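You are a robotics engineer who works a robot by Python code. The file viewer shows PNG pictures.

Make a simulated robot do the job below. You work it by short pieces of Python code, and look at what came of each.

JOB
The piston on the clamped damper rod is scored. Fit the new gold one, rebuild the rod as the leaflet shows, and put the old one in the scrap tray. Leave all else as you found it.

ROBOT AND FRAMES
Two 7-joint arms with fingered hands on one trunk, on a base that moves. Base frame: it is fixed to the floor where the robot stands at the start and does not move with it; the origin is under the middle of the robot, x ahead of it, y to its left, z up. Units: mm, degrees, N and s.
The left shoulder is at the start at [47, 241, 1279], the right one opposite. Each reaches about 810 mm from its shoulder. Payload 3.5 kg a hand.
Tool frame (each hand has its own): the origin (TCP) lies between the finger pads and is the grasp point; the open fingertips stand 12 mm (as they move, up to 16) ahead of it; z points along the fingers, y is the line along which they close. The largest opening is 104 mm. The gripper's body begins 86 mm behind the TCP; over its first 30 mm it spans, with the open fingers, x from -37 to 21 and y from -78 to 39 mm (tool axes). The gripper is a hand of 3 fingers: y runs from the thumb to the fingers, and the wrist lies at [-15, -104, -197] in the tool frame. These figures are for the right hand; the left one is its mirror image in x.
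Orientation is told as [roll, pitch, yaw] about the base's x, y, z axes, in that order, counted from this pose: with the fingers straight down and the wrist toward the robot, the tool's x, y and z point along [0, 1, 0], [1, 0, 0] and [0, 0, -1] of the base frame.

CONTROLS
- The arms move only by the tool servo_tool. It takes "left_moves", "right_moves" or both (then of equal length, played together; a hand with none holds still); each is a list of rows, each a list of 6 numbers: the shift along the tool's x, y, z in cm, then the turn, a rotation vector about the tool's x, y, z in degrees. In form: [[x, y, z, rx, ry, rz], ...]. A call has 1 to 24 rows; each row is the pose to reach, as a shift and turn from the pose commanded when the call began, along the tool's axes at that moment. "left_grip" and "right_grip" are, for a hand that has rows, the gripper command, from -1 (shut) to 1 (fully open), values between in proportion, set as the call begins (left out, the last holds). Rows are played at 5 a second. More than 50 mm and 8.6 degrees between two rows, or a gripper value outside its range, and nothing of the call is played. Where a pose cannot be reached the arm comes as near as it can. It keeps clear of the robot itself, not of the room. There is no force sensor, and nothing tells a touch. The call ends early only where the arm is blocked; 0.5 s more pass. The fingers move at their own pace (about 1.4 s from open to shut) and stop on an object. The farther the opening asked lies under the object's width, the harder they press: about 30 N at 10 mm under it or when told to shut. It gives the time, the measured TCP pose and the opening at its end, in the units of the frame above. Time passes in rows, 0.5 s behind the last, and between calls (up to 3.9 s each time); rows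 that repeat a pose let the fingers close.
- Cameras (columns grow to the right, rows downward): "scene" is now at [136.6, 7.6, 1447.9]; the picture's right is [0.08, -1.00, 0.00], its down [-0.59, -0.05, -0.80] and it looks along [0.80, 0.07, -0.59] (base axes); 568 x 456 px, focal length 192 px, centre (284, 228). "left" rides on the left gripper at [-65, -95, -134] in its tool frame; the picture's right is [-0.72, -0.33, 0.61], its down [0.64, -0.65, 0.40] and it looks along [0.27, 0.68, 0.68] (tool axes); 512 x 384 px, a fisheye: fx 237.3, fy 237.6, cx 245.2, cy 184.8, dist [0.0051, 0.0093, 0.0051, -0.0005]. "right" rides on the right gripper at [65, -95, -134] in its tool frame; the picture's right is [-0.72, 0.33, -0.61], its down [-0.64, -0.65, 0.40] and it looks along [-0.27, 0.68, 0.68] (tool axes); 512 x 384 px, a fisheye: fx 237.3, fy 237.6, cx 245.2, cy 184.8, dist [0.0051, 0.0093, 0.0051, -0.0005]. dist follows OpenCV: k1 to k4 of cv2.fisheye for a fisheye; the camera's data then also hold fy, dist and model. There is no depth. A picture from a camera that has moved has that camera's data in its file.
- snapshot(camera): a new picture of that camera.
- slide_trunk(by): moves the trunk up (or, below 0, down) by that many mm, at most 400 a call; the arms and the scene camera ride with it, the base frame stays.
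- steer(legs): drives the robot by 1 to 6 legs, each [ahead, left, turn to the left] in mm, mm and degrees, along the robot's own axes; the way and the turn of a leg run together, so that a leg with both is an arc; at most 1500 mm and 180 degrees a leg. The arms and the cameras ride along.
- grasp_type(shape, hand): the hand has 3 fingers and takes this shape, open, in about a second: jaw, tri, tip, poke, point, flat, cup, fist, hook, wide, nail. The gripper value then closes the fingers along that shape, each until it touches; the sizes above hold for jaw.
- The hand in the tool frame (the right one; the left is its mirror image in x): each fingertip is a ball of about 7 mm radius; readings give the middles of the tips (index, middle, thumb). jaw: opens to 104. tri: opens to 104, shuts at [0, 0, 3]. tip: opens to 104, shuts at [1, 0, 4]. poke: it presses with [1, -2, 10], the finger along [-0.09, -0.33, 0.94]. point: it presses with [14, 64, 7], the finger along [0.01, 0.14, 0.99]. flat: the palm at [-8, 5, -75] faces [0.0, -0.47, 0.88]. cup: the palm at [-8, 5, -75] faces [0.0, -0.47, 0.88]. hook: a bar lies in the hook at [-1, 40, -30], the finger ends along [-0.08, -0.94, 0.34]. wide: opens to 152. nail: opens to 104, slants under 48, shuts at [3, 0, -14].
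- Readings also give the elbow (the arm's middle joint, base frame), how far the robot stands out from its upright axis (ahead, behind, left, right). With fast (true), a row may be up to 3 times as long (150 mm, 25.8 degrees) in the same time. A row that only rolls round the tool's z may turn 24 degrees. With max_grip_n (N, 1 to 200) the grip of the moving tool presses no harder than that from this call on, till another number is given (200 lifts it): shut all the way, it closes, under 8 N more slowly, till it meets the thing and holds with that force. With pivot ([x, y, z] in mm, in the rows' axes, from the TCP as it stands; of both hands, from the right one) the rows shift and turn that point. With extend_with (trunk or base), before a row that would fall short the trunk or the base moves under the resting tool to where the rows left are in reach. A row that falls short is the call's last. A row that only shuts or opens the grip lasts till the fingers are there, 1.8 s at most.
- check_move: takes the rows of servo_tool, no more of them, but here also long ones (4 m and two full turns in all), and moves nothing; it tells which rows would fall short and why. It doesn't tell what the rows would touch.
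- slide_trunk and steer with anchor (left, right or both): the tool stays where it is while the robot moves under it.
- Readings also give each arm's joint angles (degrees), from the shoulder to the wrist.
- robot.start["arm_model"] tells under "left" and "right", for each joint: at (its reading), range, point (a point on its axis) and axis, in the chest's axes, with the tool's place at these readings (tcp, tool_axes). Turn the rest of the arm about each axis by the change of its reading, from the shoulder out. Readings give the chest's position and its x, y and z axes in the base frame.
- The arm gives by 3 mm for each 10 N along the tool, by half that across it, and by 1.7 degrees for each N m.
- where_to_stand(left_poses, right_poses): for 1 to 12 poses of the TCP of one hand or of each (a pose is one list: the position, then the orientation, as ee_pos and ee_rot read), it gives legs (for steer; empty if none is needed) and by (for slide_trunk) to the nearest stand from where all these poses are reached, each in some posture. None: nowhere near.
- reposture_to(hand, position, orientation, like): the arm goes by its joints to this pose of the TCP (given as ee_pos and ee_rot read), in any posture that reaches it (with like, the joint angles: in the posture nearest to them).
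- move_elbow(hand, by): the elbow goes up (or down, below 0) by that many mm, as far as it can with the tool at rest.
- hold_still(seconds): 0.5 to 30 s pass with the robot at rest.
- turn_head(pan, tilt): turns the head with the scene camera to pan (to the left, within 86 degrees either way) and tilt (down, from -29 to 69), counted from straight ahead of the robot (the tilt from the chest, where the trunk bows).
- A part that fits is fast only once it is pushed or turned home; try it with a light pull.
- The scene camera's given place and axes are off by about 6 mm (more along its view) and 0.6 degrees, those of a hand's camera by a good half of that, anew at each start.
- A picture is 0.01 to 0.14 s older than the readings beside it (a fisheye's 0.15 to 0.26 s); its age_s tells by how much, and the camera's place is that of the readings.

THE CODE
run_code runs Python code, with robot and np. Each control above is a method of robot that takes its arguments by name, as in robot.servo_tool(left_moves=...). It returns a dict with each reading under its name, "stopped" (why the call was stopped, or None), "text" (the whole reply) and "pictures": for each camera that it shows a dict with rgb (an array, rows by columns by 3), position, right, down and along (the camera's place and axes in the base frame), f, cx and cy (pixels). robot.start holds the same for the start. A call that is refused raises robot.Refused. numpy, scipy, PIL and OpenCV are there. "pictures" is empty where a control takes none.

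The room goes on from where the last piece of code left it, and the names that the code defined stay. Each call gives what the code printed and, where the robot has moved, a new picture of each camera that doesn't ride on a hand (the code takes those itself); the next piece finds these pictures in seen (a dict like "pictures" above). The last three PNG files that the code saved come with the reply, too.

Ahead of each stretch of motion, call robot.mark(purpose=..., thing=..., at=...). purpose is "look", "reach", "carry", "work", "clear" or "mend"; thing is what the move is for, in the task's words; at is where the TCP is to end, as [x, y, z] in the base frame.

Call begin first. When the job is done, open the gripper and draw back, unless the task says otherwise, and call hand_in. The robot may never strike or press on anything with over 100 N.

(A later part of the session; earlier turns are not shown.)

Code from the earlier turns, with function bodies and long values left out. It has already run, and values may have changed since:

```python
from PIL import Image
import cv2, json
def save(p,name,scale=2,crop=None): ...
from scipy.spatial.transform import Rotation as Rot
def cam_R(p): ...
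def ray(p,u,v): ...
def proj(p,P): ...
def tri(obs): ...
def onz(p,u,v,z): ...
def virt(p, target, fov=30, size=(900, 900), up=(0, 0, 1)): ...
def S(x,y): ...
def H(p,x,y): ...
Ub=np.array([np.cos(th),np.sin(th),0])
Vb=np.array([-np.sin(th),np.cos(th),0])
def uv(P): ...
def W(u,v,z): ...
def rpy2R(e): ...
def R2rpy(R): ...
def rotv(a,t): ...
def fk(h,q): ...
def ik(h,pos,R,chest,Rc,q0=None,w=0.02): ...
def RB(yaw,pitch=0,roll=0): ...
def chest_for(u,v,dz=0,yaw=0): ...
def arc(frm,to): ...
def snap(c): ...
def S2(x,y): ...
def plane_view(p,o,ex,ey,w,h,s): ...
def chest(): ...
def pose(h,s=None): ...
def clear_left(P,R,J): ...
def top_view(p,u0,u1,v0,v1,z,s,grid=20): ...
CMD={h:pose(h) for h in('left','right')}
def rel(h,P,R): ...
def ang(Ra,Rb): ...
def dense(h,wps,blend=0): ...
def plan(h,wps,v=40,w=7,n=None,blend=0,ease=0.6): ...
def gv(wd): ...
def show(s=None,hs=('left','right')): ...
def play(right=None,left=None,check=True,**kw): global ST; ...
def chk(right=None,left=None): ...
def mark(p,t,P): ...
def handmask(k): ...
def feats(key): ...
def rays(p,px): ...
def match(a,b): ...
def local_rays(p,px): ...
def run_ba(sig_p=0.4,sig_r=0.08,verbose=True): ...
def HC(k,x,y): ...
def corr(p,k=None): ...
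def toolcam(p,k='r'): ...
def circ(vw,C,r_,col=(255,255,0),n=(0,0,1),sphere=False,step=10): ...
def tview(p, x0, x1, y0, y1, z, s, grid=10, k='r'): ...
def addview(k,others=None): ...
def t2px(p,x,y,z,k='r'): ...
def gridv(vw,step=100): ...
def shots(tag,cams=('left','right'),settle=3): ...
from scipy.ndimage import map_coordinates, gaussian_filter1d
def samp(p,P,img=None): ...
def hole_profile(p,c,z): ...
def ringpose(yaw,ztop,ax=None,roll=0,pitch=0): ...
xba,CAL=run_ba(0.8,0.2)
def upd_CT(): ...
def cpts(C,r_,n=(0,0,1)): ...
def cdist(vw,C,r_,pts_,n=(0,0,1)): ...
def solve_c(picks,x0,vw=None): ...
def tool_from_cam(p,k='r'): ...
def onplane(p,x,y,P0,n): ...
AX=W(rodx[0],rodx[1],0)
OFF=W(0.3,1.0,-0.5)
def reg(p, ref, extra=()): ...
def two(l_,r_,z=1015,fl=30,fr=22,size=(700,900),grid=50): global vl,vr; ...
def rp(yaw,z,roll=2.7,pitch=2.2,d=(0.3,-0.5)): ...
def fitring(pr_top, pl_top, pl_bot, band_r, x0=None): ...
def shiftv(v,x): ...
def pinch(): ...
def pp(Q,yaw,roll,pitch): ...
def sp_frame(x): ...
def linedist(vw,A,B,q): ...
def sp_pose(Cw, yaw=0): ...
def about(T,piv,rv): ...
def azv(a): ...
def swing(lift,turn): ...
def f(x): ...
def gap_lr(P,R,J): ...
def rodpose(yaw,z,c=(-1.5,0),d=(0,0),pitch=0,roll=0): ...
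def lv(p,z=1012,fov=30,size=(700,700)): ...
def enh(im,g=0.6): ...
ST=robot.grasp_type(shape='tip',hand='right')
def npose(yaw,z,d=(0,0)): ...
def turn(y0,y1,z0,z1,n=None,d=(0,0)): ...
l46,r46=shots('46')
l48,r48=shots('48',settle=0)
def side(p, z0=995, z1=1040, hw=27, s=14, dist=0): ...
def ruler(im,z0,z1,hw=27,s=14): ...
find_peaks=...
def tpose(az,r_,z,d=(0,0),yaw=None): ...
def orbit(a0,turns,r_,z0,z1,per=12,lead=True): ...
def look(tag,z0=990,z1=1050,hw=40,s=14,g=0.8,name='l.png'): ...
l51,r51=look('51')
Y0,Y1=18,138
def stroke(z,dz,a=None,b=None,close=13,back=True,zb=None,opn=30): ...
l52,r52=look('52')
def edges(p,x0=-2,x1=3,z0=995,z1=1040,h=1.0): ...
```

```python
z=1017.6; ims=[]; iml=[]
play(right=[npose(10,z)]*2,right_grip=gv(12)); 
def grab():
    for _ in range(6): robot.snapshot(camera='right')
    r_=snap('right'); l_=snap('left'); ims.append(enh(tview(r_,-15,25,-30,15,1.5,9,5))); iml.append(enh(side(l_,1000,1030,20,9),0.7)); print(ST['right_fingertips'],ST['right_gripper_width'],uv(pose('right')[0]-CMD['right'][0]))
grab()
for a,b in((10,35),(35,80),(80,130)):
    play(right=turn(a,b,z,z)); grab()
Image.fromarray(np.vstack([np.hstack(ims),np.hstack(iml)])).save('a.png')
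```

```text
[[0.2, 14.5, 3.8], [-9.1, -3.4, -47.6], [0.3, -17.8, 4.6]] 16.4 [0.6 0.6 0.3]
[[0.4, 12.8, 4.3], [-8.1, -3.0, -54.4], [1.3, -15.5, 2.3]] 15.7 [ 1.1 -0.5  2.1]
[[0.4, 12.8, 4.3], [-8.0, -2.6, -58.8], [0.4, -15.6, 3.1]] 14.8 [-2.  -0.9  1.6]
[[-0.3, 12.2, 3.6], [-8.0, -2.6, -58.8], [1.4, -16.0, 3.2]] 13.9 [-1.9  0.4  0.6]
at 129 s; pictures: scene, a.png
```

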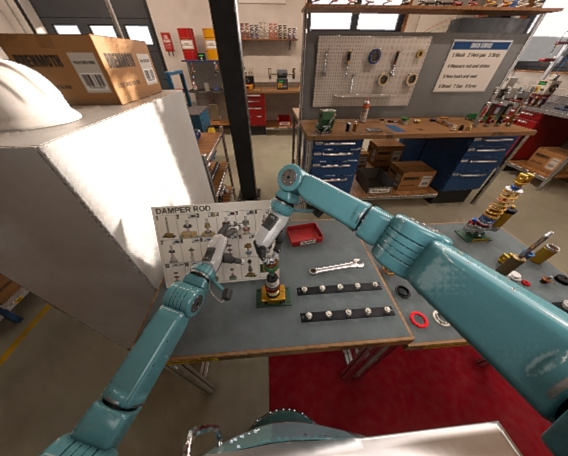

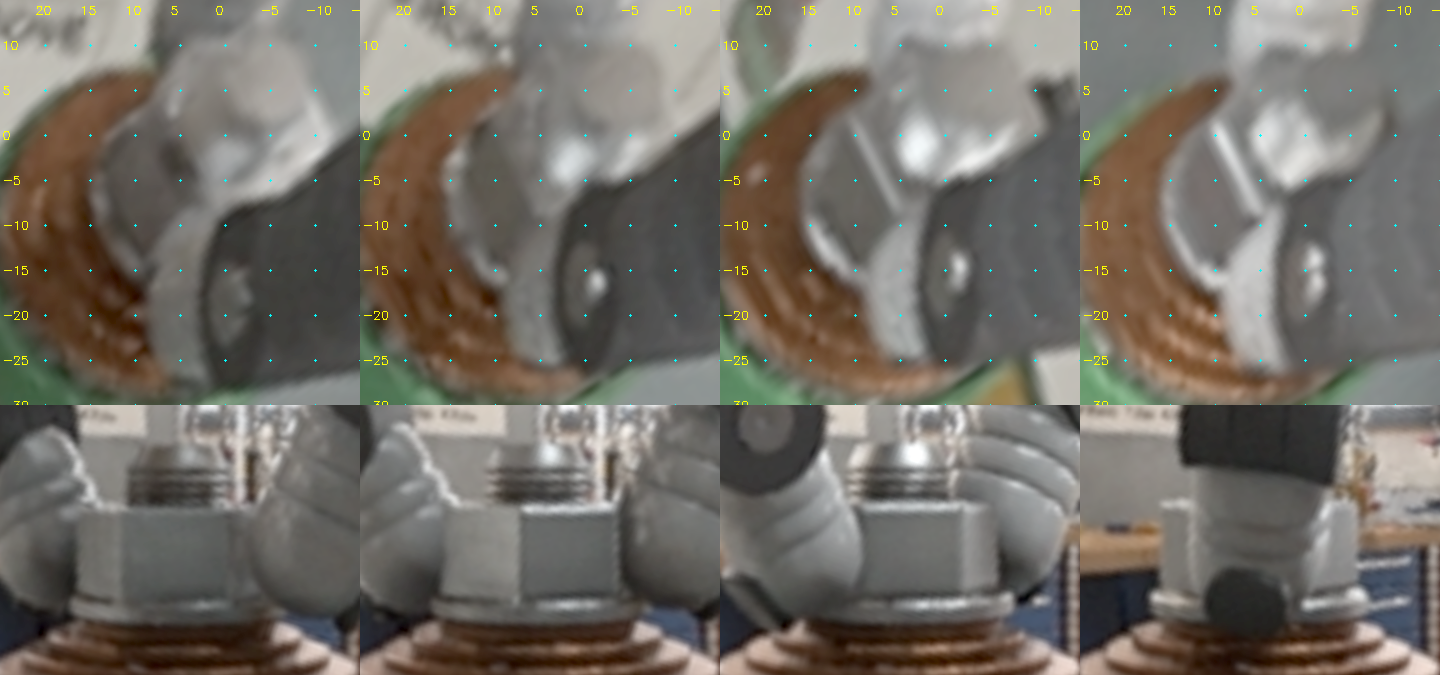

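```python
play(right=[npose(130,z)]*2+turn(130,10,z,z+0.4),right_grip=gv(28)); print(ST['clock'],ST['right_fingertips'])
```

```text
131.8 [[0.2, 21.0, 4.5], [-9.3, -2.5, -46.8], [-0.2, -21.9, 3.3]]
at 132 s; pictures: scene
```

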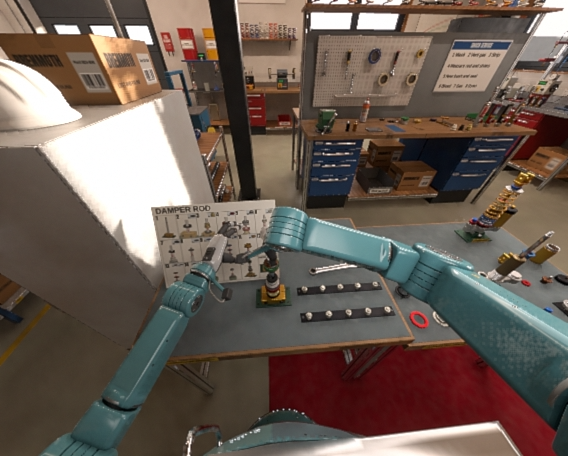

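```python
l53,r53=look('53'); print([e for e in edges(l53) if e[0]<1027])
```

```text
[(1026.25, 1.1), (1025.44, -2.5), (1023.0, -4.8), (1022.25, 1.8), (1021.56, -2.7), (1020.44, -1.3), (1019.5, 4.3), (1009.19, 1.1), (1007.19, -2.6), (1004.75, 2.7), (1003.94, -2.2), (1002.5, 3.1), (1001.56, -2.7), (1000.0, 3.4), (999.12, -2.4), (997.81, 1.8), (997.0, -1.1), (995.31, 2.0)]
at 132 s; pictures: l.png
```

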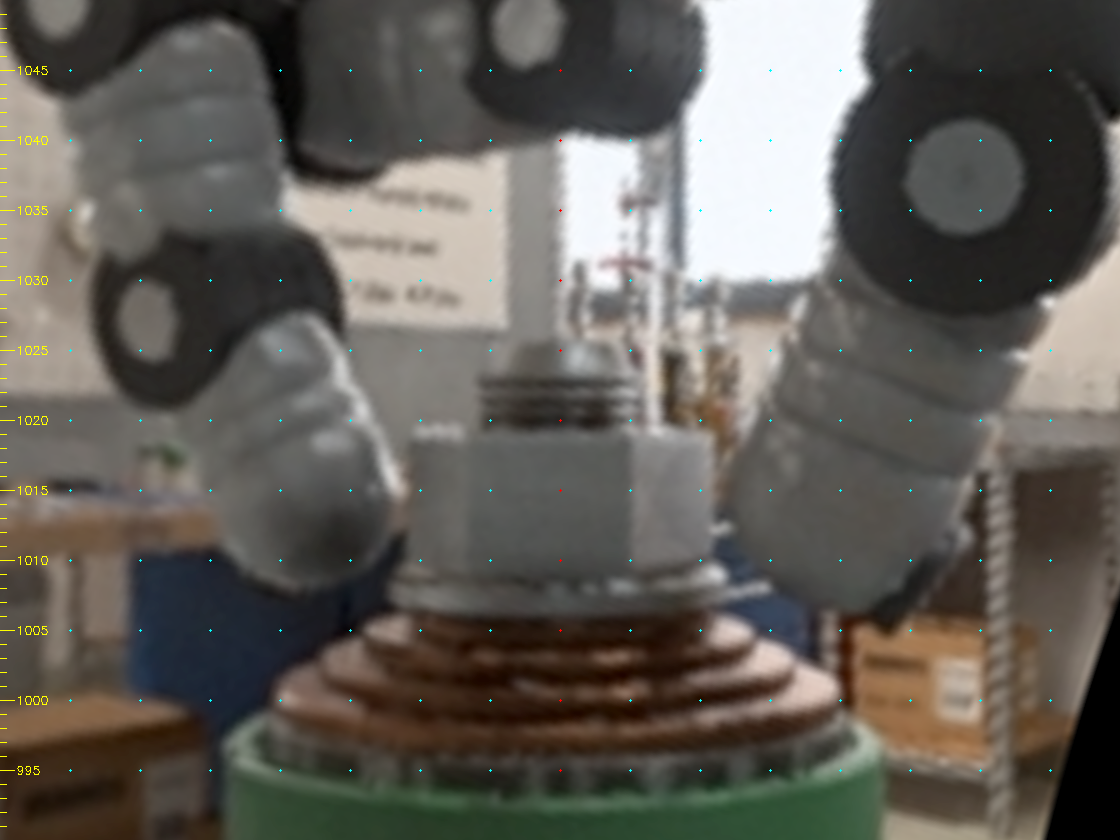

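```python
print(ST['right_joint angles'],ST['right_elbow'])
def npose(yaw,z,d=(0,0),tilt=0):
    R=RB(yaw)@Rot.from_rotvec([0,tilt,0],degrees=True).as_matrix()
    return (AX+W(d[0],d[1],z-3.5)+OFF*[1,1,0]-R@np.array([0.7,0,3.5]),R)
for yaw in(-50,-35,-20,130,145,160):
    for tilt in(-20,-10,0,10,20):
        q0=[45,10,-45,105,0,-100,70] if yaw<0 else [70,5,-50,55,85,-95,-85]
        qq,e,J=ik('right',*npose(yaw,1024,tilt=tilt),*chest(),q0=q0); print(yaw,tilt,qq.round(),round(e,1),'gap',round(gap_lr(*npose(yaw,1024,tilt=tilt),J)))
```

```text
[65.8, 14.8, -70.6, 105.4, 30.2, -93.4, 65.9] [659.1, -173.4, 1146.7]
-50 -20 [  91.  -17. -100.   52.   68. -114.  109.] 0.0 gap 9
-50 -10 [  89.   -9.  -94.   69.   61. -114.  121.] 0.0 gap 31
-50 0 [  85.   -3.  -90.   82.   53. -114.  129.] 0.0 gap 48
-50 10 [  34.  -22.  -37.   94.  -40. -114.   74.] 7.9 gap 47
-50 20 [  34.  -15.  -43.  101.  -32. -114.   85.] 0.0 gap 47
-35 -20 [  88.  -11.  -95.   66.   56. -114.  101.] 0.0 gap 11
-35 -10 [  84.   -4.  -89.   79.   49. -114.  108.] 0.0 gap 33
-35 0 [  78.    2.  -83.   90.   39. -114.  112.] 0.0 gap 50
-35 10 [  68.    6.  -75.  100.   26. -114.  111.] 0.0 gap 53
-35 20 [  40.   -2.  -50.  108.  -11. -111.   85.] 0.0 gap 55
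-20 -20 [  83.   -6.  -89.   78.   44. -114.   89.] 0.0 gap 20
-20 -10 [  76.   -0.  -80.   88.   35. -114.   91.] 0.0 gap 45
-20 0 [  64.    3.  -68.   97.   20. -114.   87.] 0.0 gap 57
-20 10 [  45.   -0.  -50.  105.   -1. -111.   72.] 0.0 gap 61
-20 20 [  40.    4.  -47.  112.    0. -103.   75.] 0.0 gap 66
130 -20 [ 60.  13. -48.  81.  83. -88. -84.] 0.0 gap 39
130 -10 [ 66.   8. -50.  70.  85. -94. -81.] 0.0 gap 39
130 0 [  71.    1.  -52.   55.   86. -100.  -82.] 0.0 gap 39
130 10 [  78.   -9.  -53.   30.   85. -106.  -88.] 0.0 gap 39
130 20 [  84.  -17.  -54.   11.   83. -108.  -92.] 16.9 gap 39
145 -20 [  65.    9.  -49.   70.   88.  -96. -100.] 0.0 gap 47
145 -10 [  70.    3.  -52.   58.   88. -102.  -98.] 0.0 gap 44
145 0 [  76.   -5.  -54.   41.   86. -107. -100.] 0.0 gap 41
145 10 [  84.  -18.  -56.   11.   82. -110. -109.] 7.4 gap 39
145 20 [  84.  -20.  -58.   11.   81. -113. -104.] 28.1 gap 36
160 -20 [  69.    3.  -51.   57.   90. -104. -117.] 0.0 gap 58
160 -10 [  75.   -3.  -54.   44.   88. -109. -116.] 0.0 gap 54
160 0 [  83.  -16.  -57.   18.   82. -112. -123.] 0.1 gap 49
160 10 [  85.  -21.  -61.   11.   81. -114. -121.] 16.5 gap 43
160 20 [  87.  -22.  -85.   11.  101. -114. -117.] 34.6 gap 38
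at 132 s; pictures: none, as the robot has not moved
```

```python
def nut_h(p,guess):
    # upper edge of the nut, found by matching against the last picture
    e=[x for x in edges(p,-3,3,h=1.5) if x[1]>0 and abs(x[0]-guess)<0.9]
    return max(e,key=lambda x:x[1])[0] if e else None
Y0,Y1=8,128; ntop=1019.5
def stroke(z,dz,a=None,b=None,close=12,back=True,opn=28):
    a=Y0 if a is None else a; b=Y1 if b is None else b
    if ang(CMD['right'][1],npose(a,z)[1])>0.1 or np.linalg.norm(CMD['right'][0]-npose(a,z)[0])>0.05: first=[npose(a,z)]*3
    else: first=[CMD['right']]*2
    t0=ST['clock']; play(right=first+turn(a,b,z,z+dz,7),right_grip=gv(close)); t1=ST['clock']
    t=np.array(ST['right_fingertips']); info=(float(round(t[0,1]-t[2,1],1)),t[0].tolist(),t[2].tolist(),uv(pose('right')[0]-CMD['right'][0]).round(1).tolist())
    if ST['stopped']: return None
    if back: play(right=[CMD['right']]+turn(b,a,z+dz,z+dz,7),right_grip=gv(opn))
    print(info,round(t1-t0,1),round(ST['clock']-t1,1),end=' '); return info
z=1018.0
for k in range(3):
    if not stroke(z,0.5): break
    z+=0.5; lp=snap('left'); h=nut_h(lp,ntop+0.5); print(h); ntop=h or ntop+0.5
```

```text
(29.4, [0.9, 14.2, 4.4], [1.6, -15.2, 3.2], [0.1, -0.7, 0.6]) 2.5 3.0 1019.81
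(29.3, [0.3, 13.7, 3.8], [0.9, -15.6, 2.4], [0.6, -0.9, 0.7]) 2.9 2.9 1020.19
(27.7, [-0.2, 12.8, 3.9], [2.0, -14.9, 3.1], [-0.8, -0.9, 0.3]) 2.9 2.9 1020.69
at 149 s; pictures: scene
```

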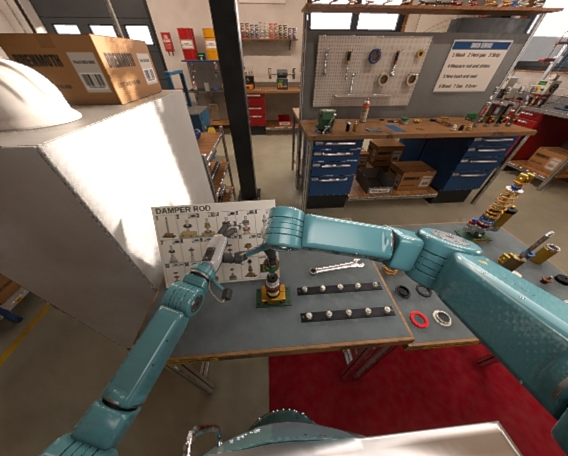

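```python
l54,r54=look('54'); print([e for e in edges(l54) if e[0]<1027])
```

```text
[(1026.38, 1.1), (1025.56, -1.9), (1023.06, -5.1), (1022.25, 2.0), (1021.62, -3.7), (1020.69, 4.0), (1010.88, -3.1), (1009.44, 3.2), (1007.06, -3.1), (1004.88, 2.5), (1004.0, -2.1), (1002.5, 2.9), (1001.62, -2.6), (1000.06, 3.5), (999.12, -2.6), (997.81, 2.1), (996.94, -1.3), (995.31, 2.3)]
at 149 s; pictures: l.png
```

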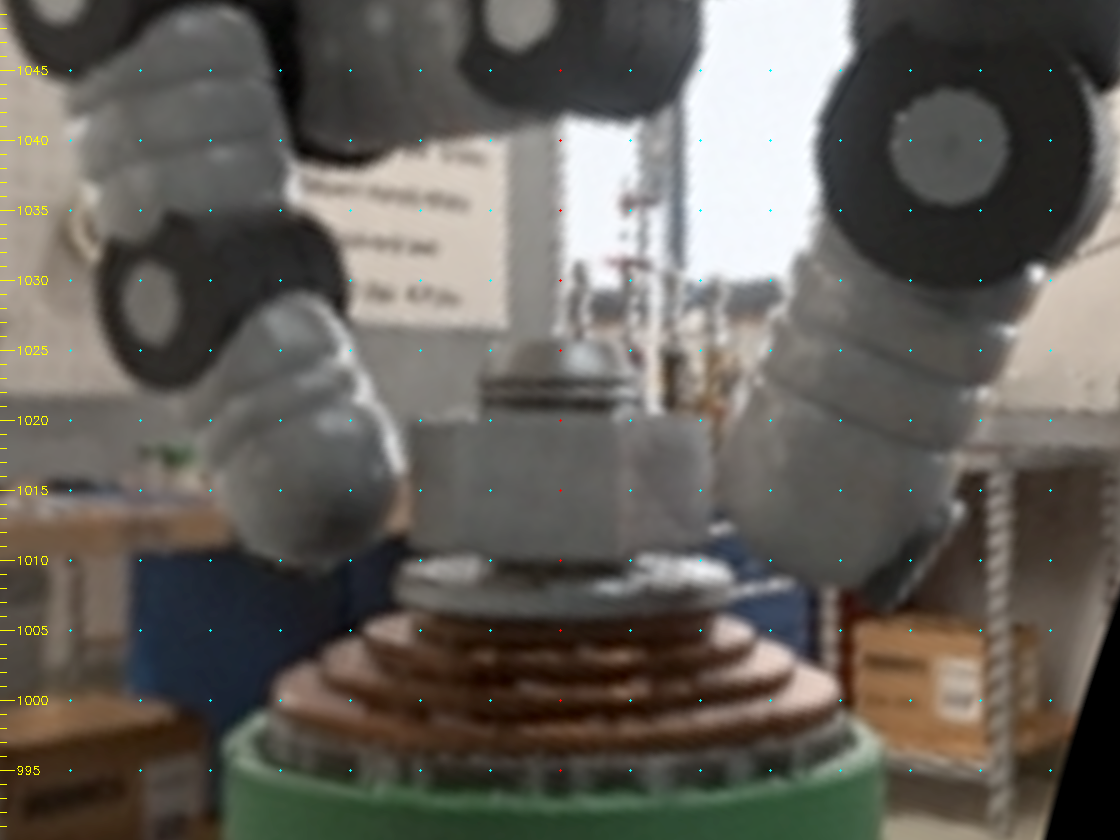

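```python
import time
def nut_b(p,guess,w=0.7):
    e=[x for x in edges(p,-3,3,h=1.0) if x[1]<0 and abs(x[0]-guess)<w]
    return min(e,key=lambda x:x[1])[0] if e else None
Y0,Y1=5,127; nb=1010.88; z=CMD['right'][0][2]; HIST=[]
def unscrew(n):
    global nb,z
    for k in range(n):
        i=stroke(z,0.41)
        if not i: break
        z+=0.41; lp=snap('left'); h=nut_b(lp,nb+0.4); print(h); HIST.append(lp)
        if h is None or h<nb+0.12 or i[0]<25 or abs(i[1][0])>4 or abs(i[2][0])>4: print('check'); nb=h or nb; break
        nb=h
t_=time.time(); unscrew(8); print(z, time.time()-t_)
```

```text
(29.0, [-0.3, 12.9, 3.9], [0.7, -16.1, 1.5], [-0.6, -0.4, 0.4]) 2.3 2.9 1011.25
(28.0, [0.5, 12.6, 3.9], [1.3, -15.4, 3.4], [-0.6, -0.3, 0.8]) 2.8 2.9 1011.75
(26.8, [1.4, 12.5, 4.0], [0.9, -14.3, 3.5], [-0.3, -0.3, 0.7]) 2.9 3.0 1012.12
(28.1, [-0.2, 12.8, 4.1], [0.3, -15.3, 1.9], [-0.3, -1.5, 0.9]) 2.9 2.9 1012.56
(29.6, [1.4, 13.4, 2.7], [0.0, -16.2, 3.3], [-1.2, -0.3, 1.3]) 2.7 2.9 1012.94
(28.1, [0.4, 12.9, 2.8], [1.3, -15.2, 2.7], [-1.0, -0.7, 2.2]) 2.7 2.9 1012.75
check
1021.9599999999998 28.145472049713135
at 183 s; pictures: scene
```

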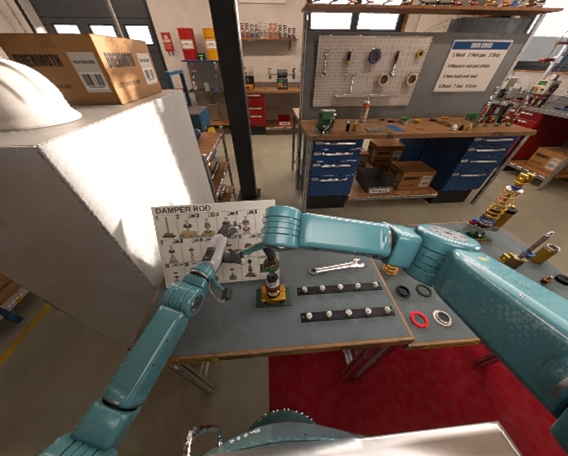

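```python
l55,r55=look('55'); print([e for e in edges(l55) if e[0]<1030])
```

```text
[(1028.69, -3.6), (1026.25, 1.3), (1025.5, -2.0), (1024.69, 1.1), (1023.06, -4.3), (1022.31, 1.9), (1012.75, -3.1), (1009.62, 2.6), (1007.12, -3.3), (1004.88, 2.7), (1004.0, -2.5), (1002.5, 3.1), (1001.62, -2.6), (1000.06, 3.6), (999.12, -2.8), (997.88, 2.1), (997.0, -1.2), (995.31, 2.4)]
at 183 s; pictures: l.png
```

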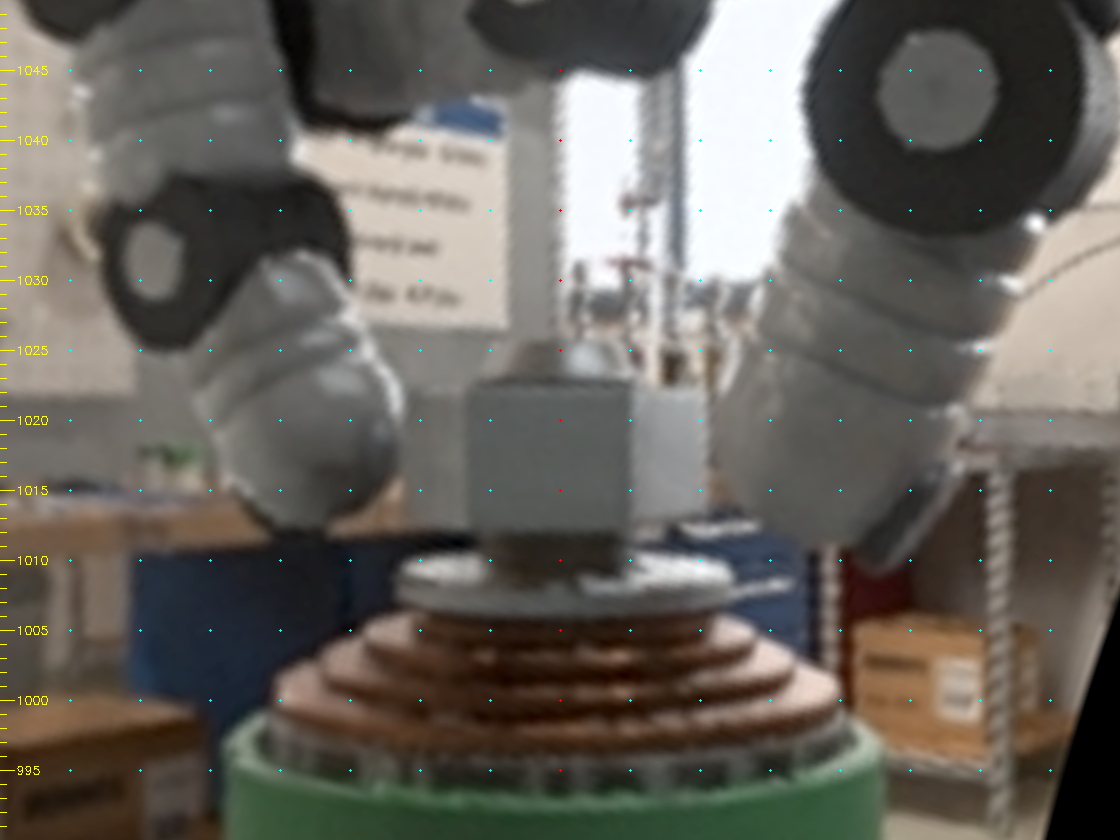

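```python
mark('carry','nut',npose(8,1040)[0])
play(right=[npose(8,1021.2)]*3,right_grip=gv(13)); print(ST['right_fingertips'])
l56,r56=shots('56')
play(right=[npose(8+a,1021.2+h) for a,h in((3,1),(6,3),(8,6))]); show(hs=['right']); print(ST['right_fingertips'])
```

```text
[[0.7, 14.0, 2.7], [-9.6, -3.2, -50.2], [-0.1, -14.0, 2.1]]
right uvz [ 820.6  478.1 1028.5] rpy [-0.1  0.  15.9] err [-0.8 -0.3  1.3] 0.1deg w 19.4 q [75, 19, -79, 106, 40, -85, 68]
t 184.9 stopped None chest [ 369.7  471.5 1280.5]
[[1.1, 13.4, 2.1], [-9.3, -2.7, -58.7], [-0.1, -14.0, 2.1]]
at 185 s; pictures: scene
```

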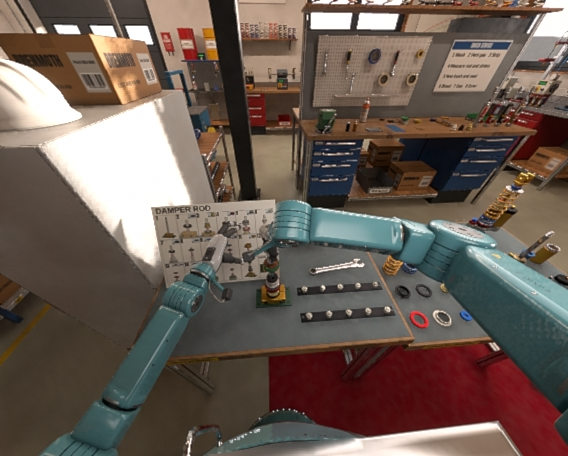

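```python
l57,r57=look('57')
```

```text
at 185 s; pictures: l.png
```

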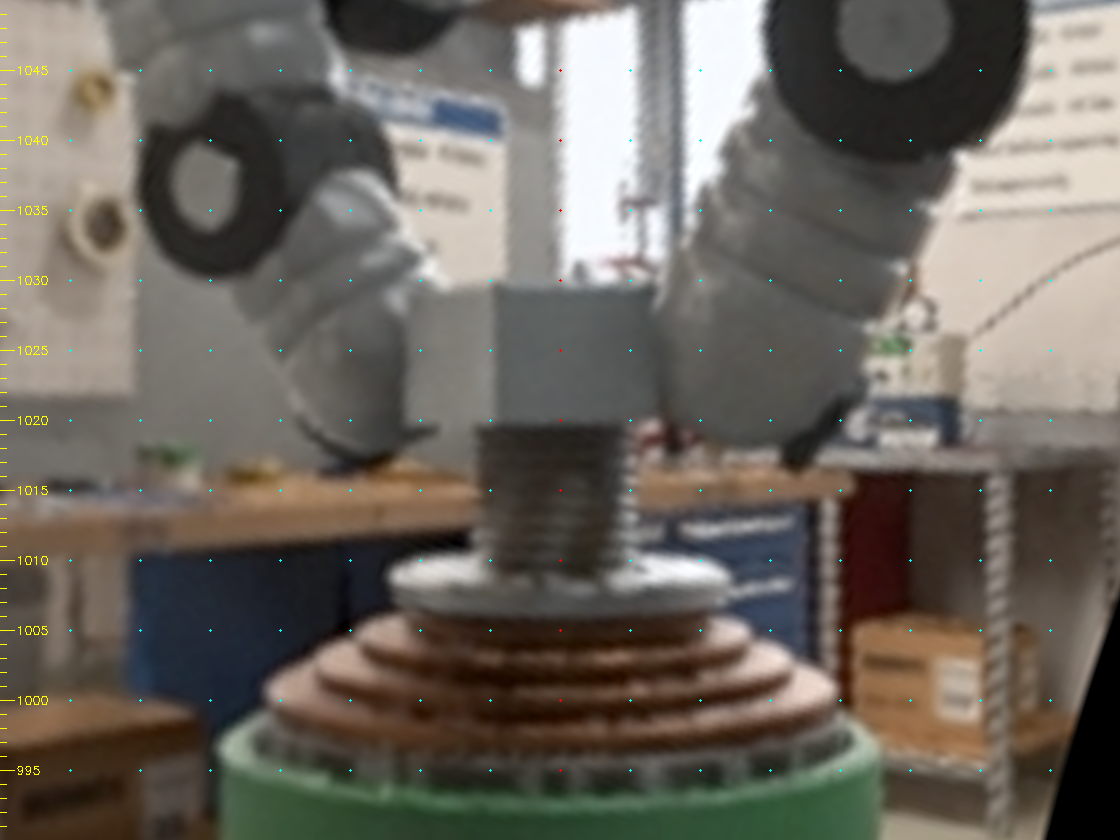

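```python
PEG={('f',i):W(834.6,365.3-66.4*i,0) for i in range(5)}; PEG.update({('n',i):W(740.3,365.3-66.4*i,0) for i in range(5)})
def at(C,z,yaw,c=(0.7,0),pitch=0,roll=0):
    R=RB(yaw,pitch,roll); return (np.array([C[0],C[1],z])+OFF*[1,1,0]-R@np.array([c[0],c[1],0]),R)
T=at(PEG['f',0],856,16)
mark('carry','nut to a parking peg',at(PEG['f',0],827,16)[0])
pr=[npose(16,1031),npose(16,1037)]; play(right=pr+[npose(16,1044)])
pr=plan('right',[at(W(828,410,0),1050,16),at(PEG['f',0],960,16),T],v=36,blend=35); print(len(pr)); play(right=pr); show(hs=['right']); print(ST['right_fingertips'])
```

```text
10
right uvz [836.5 363.6 855.1] rpy [-0.1  0.1 15.9] err [ 1.4 -2.  -0.9] 0.2deg w 19.4 q [56, 34, -84, 98, 24, -58, 62]
t 188.5 stopped None chest [ 369.6  471.4 1280.7]
[[1.1, 13.4, 2.1], [-9.3, -2.7, -58.7], [-0.1, -14.0, 2.1]]
at 188 s; pictures: scene
```

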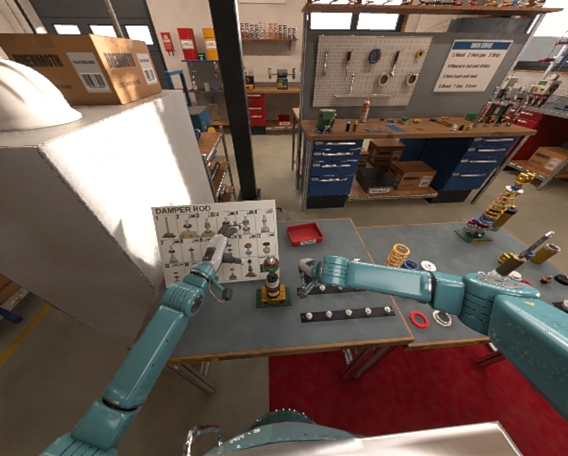

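```python
l58,r58=shots('58',settle=0); save(r58,'r.png')
def pegview(p,keys,hw=22,s=9,z=825):
    out=[]
    for k in keys:
        C=PEG[k]; im=plane_view(p,C+Ub*hw+Vb*hw+[0,0,z],-Vb,-Ub,2*hw,2*hw,s).copy(); c=int(hw*s)
        for r_ in(5,): cv2.circle(im,(c,c),int(r_*s),(255,0,0),1)
        cv2.drawMarker(im,(c,c),(255,0,0),0,10,1); cv2.putText(im,str(k),(4,14),0,0.5,(255,255,0),1); out.append(im)
    return np.hstack(out)
cr=corr(r58); print(uv(cr['position']))
Image.fromarray(np.vstack([pegview(cr,[('f',0),('n',0),('n',1)]),pegview(cr,[('f',1),('n',2),('n',3)])])).save('a.png')
Image.fromarray(enh(tview(r58,-25,35,-35,25,-1.5,12,5),0.8)).save('l.png')
```

```text
[727.1 402.1 991.5]
at 188 s; pictures: r.png, a.png, l.png
```

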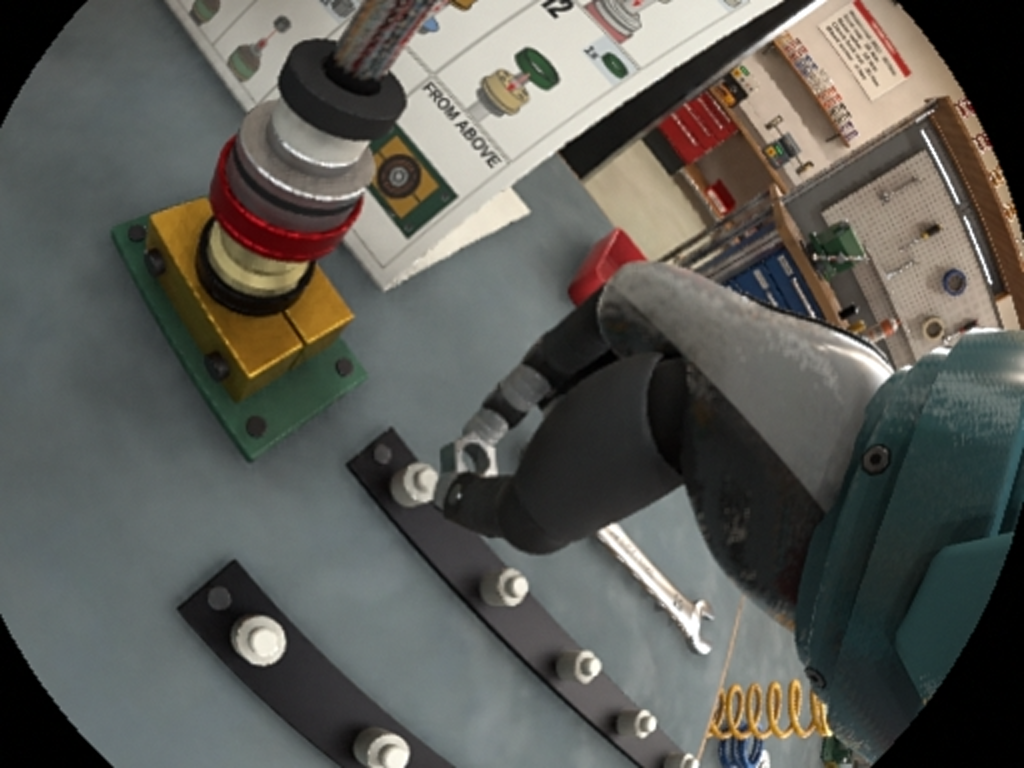

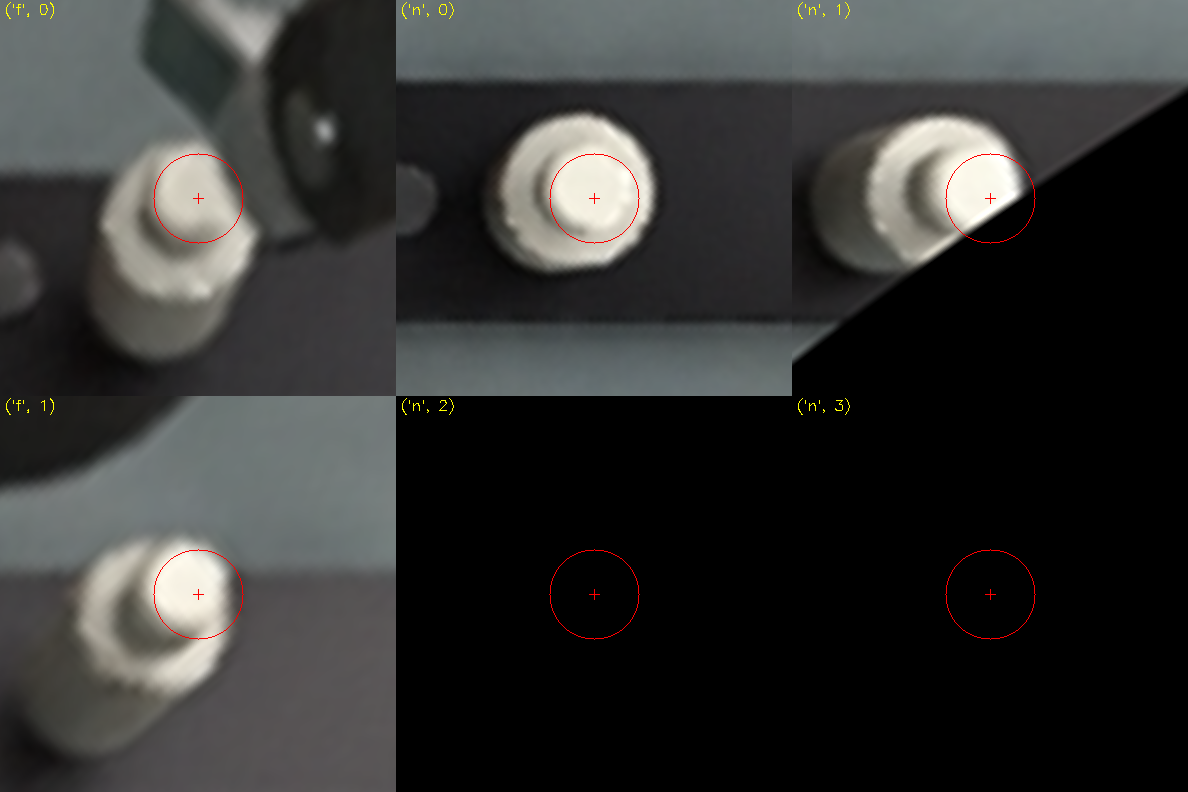

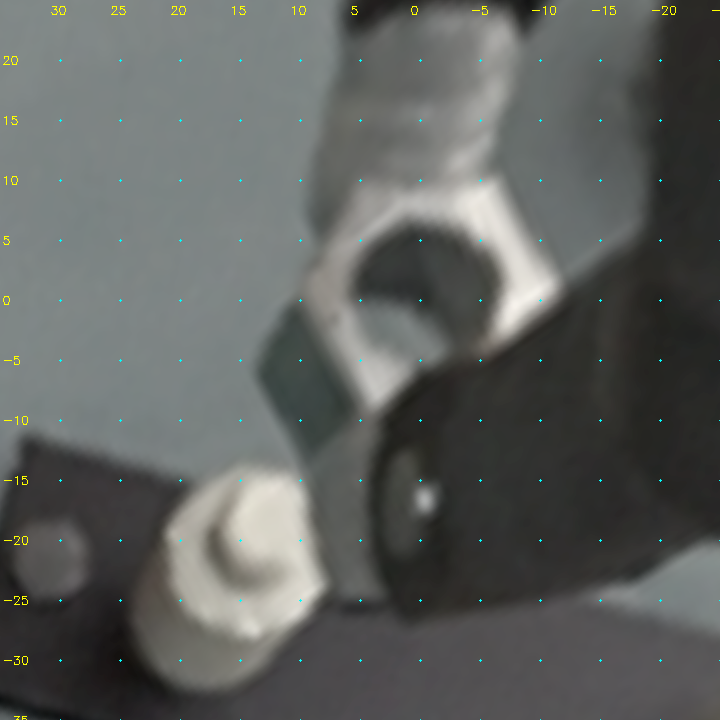

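```python
Pt,Rt=tool_from_cam(cr); pk=Rt.T@(PEG['f',0]+W(0.6,0.4,819.5)-Pt); print(pk)
dl=pk-np.array([-0.4,0.2,8.3]); P,R=CMD['right']
Tn=(P+R@(dl-[0,0,0.5]),R); NUTPARK=Tn; print(uv(Tn[0]))
play(right=plan('right',[(Tn[0]+[0,0,12],R),Tn],n=6,blend=4)); show(hs=['right']); print(ST['right_fingertips'])
```

```text
[-0.1 -0.5 36.3]
[834.3 365.7 828.5]
right uvz [833.9 365.1 828.9] rpy [-0.1  0.1 15.8] err [-0.4 -0.6  0.4] 0.2deg w 19.4 q [55, 32, -85, 94, 22, -54, 63]
t 190.1 stopped None chest [ 371.5  473.1 1281. ]
[[1.1, 13.4, 2.1], [-9.3, -2.7, -58.7], [-0.1, -14.0, 2.1]]
at 190 s; pictures: scene
```

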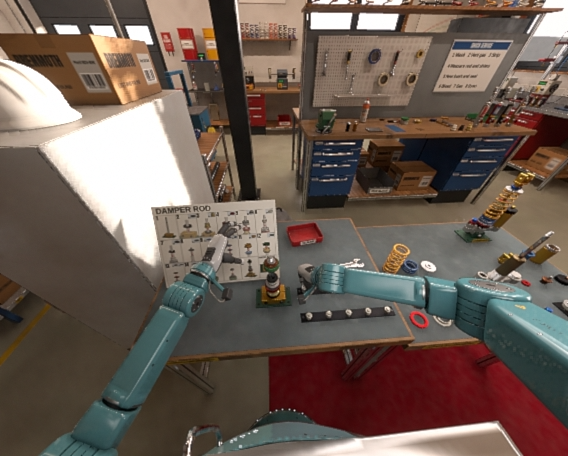

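```python
r59,=shots('59',['right'],settle=0)
Image.fromarray(enh(tview(r59,-25,35,-35,25,-1.5,12,5),0.8)).save('l.png')
```

```text
at 190 s; pictures: l.png
```

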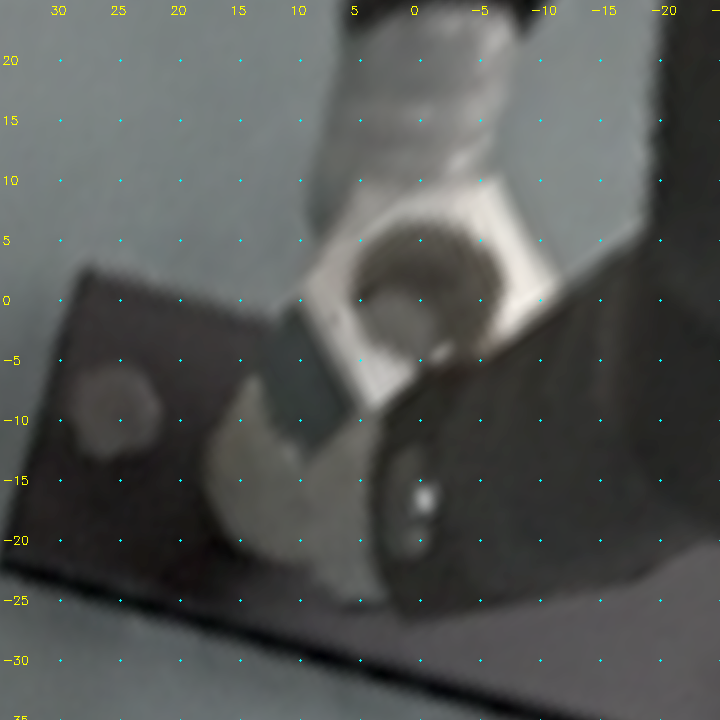

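```python
P,R=CMD['right']
mark('clear','nut',P+[0,0,40])
play(right=[(P-[0,0,0.8],R)]*2+[(P+[0,0,h],R) for h in(3,14,30,45)],right_grip=gv(30)); show(hs=['right'])
vl_=virt(CAL['14l'],W(821,370,1055),24,(700,700)); vr_=virt(CAL['14r'],W(821,356,1060),30,(700,700),up=Ub)
Image.fromarray(enh(np.hstack([gridv(vl_,50),gridv(vr_,50)]),0.6)).save('a.png')
Image.fromarray(ruler(enh(side(l46,1000,1075,40,11),0.6),1000,1075,40,11)).save('l.png')
```

```text
right uvz [835.  365.2 873.6] rpy [-0.1  0.  15.9] err [ 0.7 -0.5  0.1] 0.1deg w 30.0 q [58, 35, -83, 100, 26, -60, 61]
t 192.5 stopped None chest [ 371.5  473.1 1281. ]
at 193 s; pictures: scene, a.png, l.png
```

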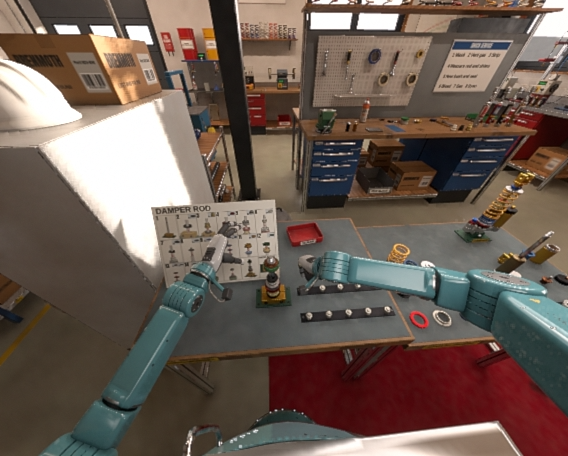

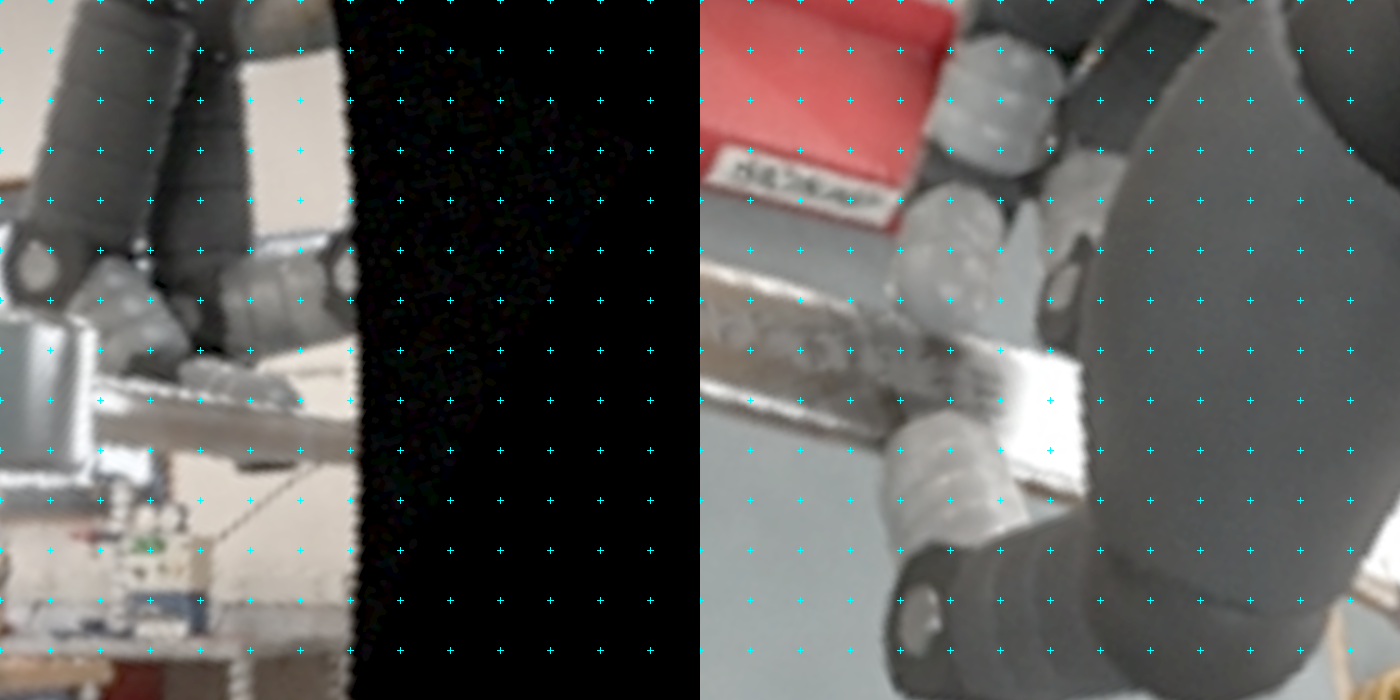

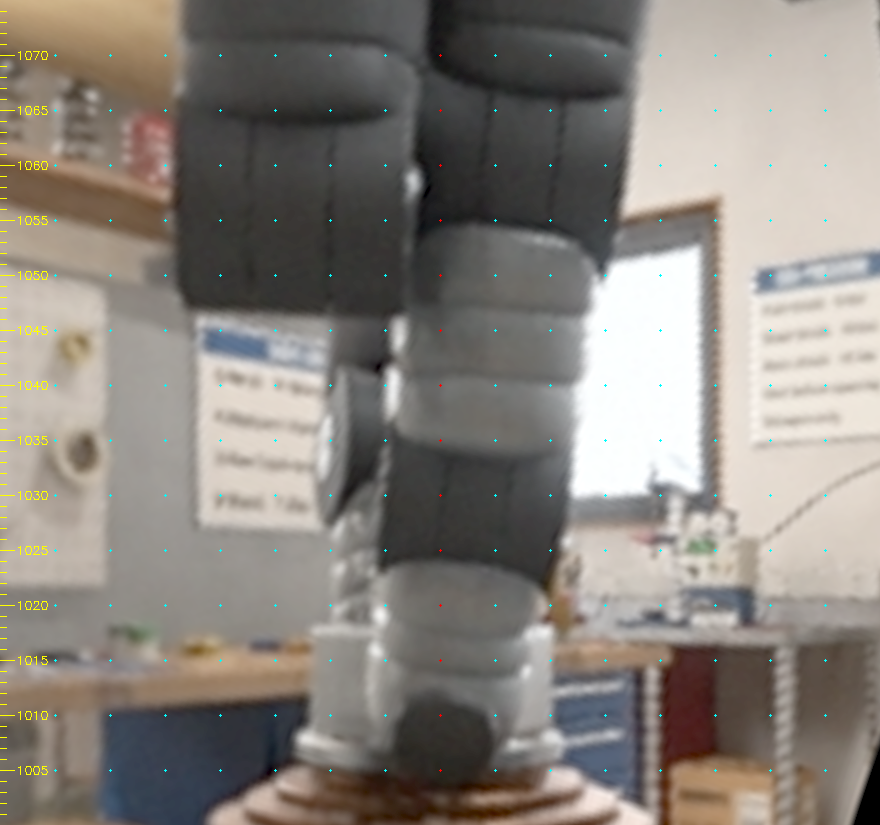

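```python
Pt,Rt=tool_from_cam(CAL['14r'])
X,e=tri([(vl_,346,270),(vr_,368,289)]); print('middle DIP cap',Rt.T@(X-Pt),e)
for nm,q in(('index PIP cap',(35,265)),('mid PIP',(200,315)),('mid bottom',(230,352)),('mid bottom2',(320,340))):
    for xx in((8,) if 'index' in nm else (-4,-11)): print(nm,xx,Rt.T@(onplane(vl_,*q,Pt+Rt@[xx,0,0],Rt[:,0])-Pt))
```

```text
middle DIP cap [ -3.4   2.3 -34.7] [1.0, 1.0]
index PIP cap 8 [  8.   48.9 -37.1]
mid PIP -4 [ -4.   27.1 -30.1]
mid PIP -11 [-11.   30.5 -31.4]
mid bottom -4 [ -4.   22.1 -24.1]
mid bottom -11 [-11.   25.3 -25.2]
mid bottom2 -4 [ -4.    7.6 -25.2]
mid bottom2 -11 [-11.   10.3 -26.3]
at 193 s; pictures: none, as the robot has not moved
```

```python
def spose(z,d=(0,0),yaw=39.3,pitch=0,tilt=0,cx=3.0):
    # z: height of the tool point 7.5 mm behind the TCP, about the nails' underside
    R=RB(yaw,pitch)@Rot.from_rotvec([0,tilt,0],degrees=True).as_matrix()
    return (AX+W(d[0],d[1],z)+OFF*[1,1,0]-R@np.array([cx,0,-7.5]),R)
mark('reach','shim stack',spose(1000)[0])
ST=robot.grasp_type(shape='nail',hand='right')
pr=plan('right',[at(W(832,375,0),1000,24),at(W(826,410,0),1055,32),spose(1055),spose(1012)],v=34,blend=30); print(len(pr))
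play(right=pr,right_grip=gv(44),max_grip_n=5); show(); print(ST['right_fingertips'])
```

```text
11
left uvz [907.2 574.8 997.2] rpy [-31.7 -48.9   2.5] err [-0.8 -0.2 -0.8] 0.4deg w 103.7 q [12, 16, -21, 101, 12, -12, 25]
right uvz [ 824.3  475.9 1003.6] rpy [ 0.   0.3 39.1] err [ 1.2 -0.8 -0.9] 0.4deg w 43.7 q [75, 24, -81, 103, 49, -66, 42]
t 196.5 stopped None chest [ 371.4  473.  1281.1]
[[0.9, 29.3, -14.1], [-8.9, -3.3, -46.4], [0.9, -31.0, -15.2]]
at 196 s; pictures: scene
```

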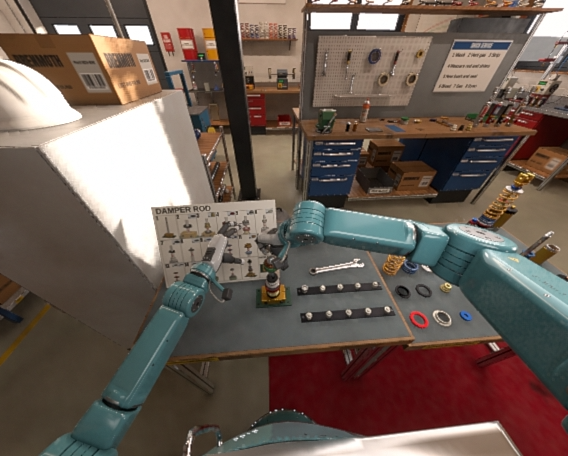

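```python
l60,r60=look('60',990,1045,42,16,0.7)
Image.fromarray(enh(tview(r60,-35,40,-45,40,-7.5,11,5),0.7)).save('r.png')
```

```text
at 196 s; pictures: l.png, r.png
```

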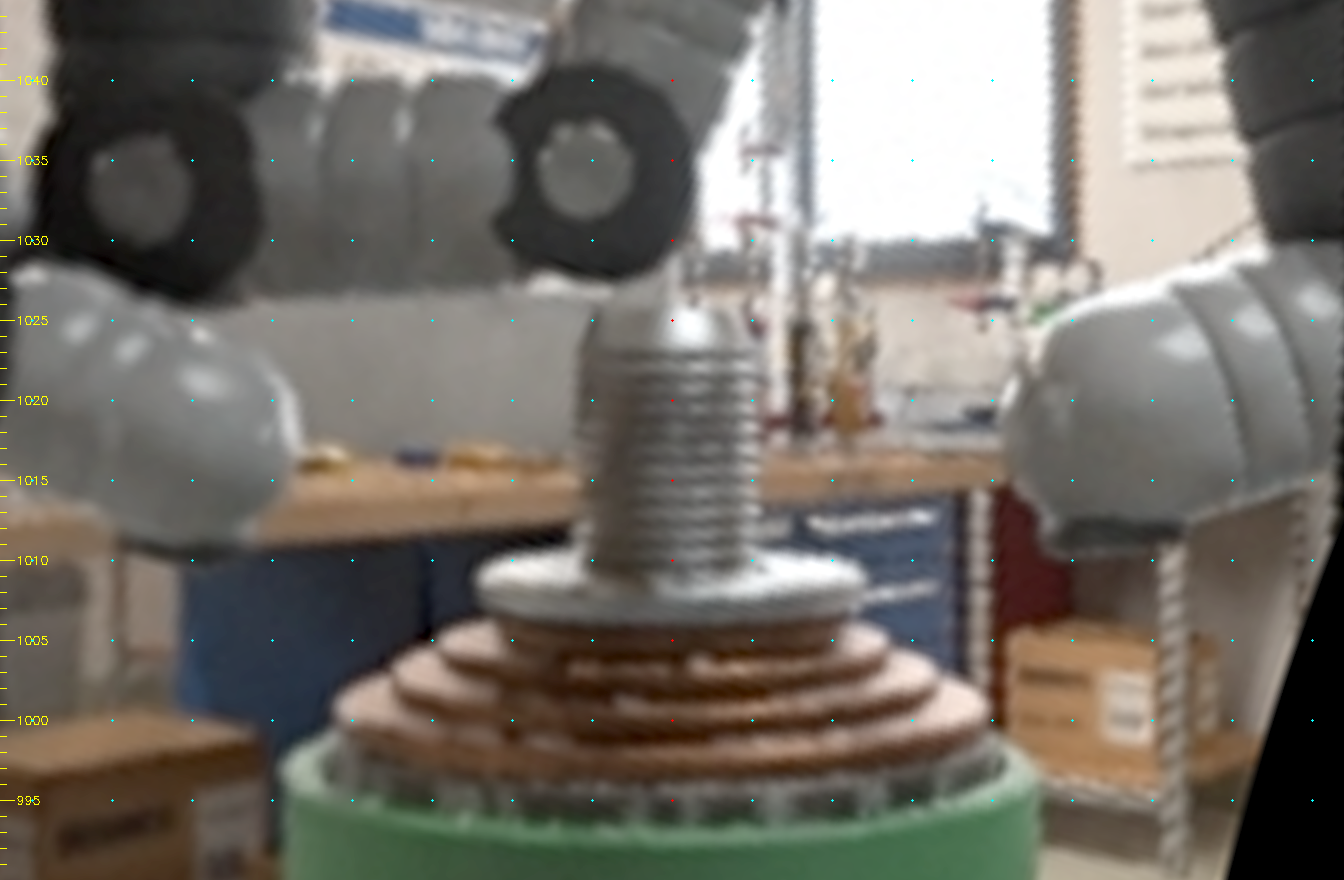

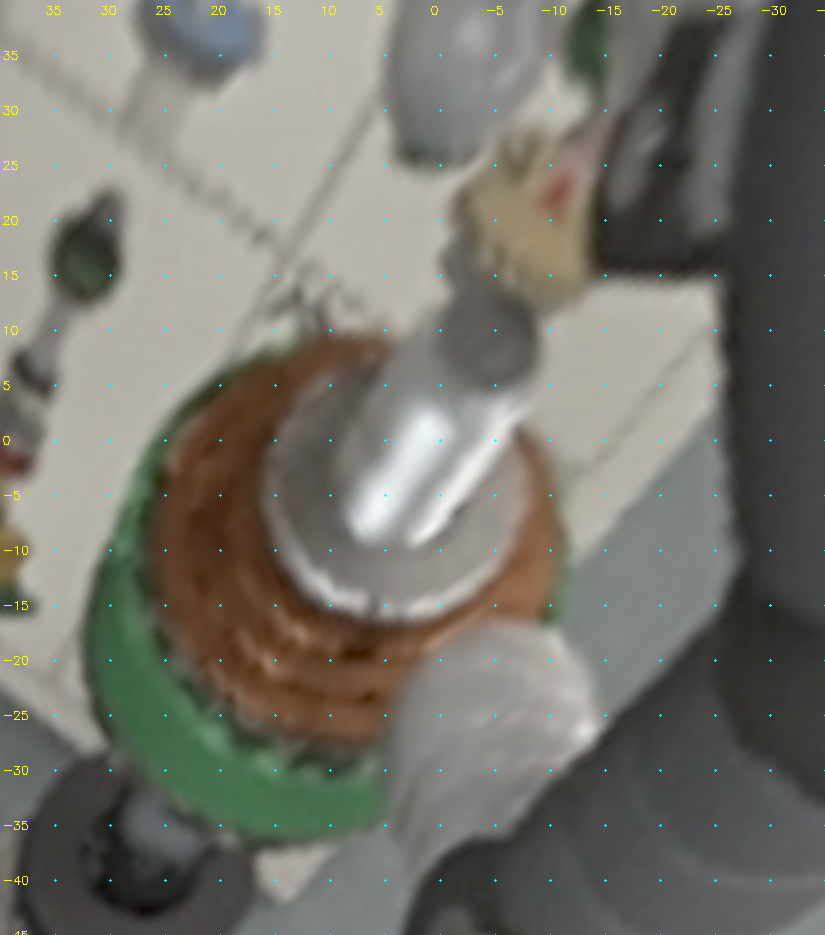

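```python
P,R=CMD['right']; T=(P+R@np.array([0.5,-1.2,10.3]),R)
play(right=plan('right',[(P+R@np.array([0.5,-1.2,3]),R),T],n=4,blend=2)); show(hs=['right']); print(ST['right_fingertips'])
```

```text
right uvz [822.7 475.2 994.4] rpy [ 0.   0.3 39. ] err [ 0.8 -1.1  0.2] 0.4deg w 43.7 q [73, 24, -81, 103, 48, -65, 42]
t 197.8 stopped None chest [ 371.5  473.  1281.1]
[[0.9, 29.3, -14.1], [-8.9, -3.3, -46.4], [0.9, -31.0, -15.2]]
at 198 s; pictures: scene
```

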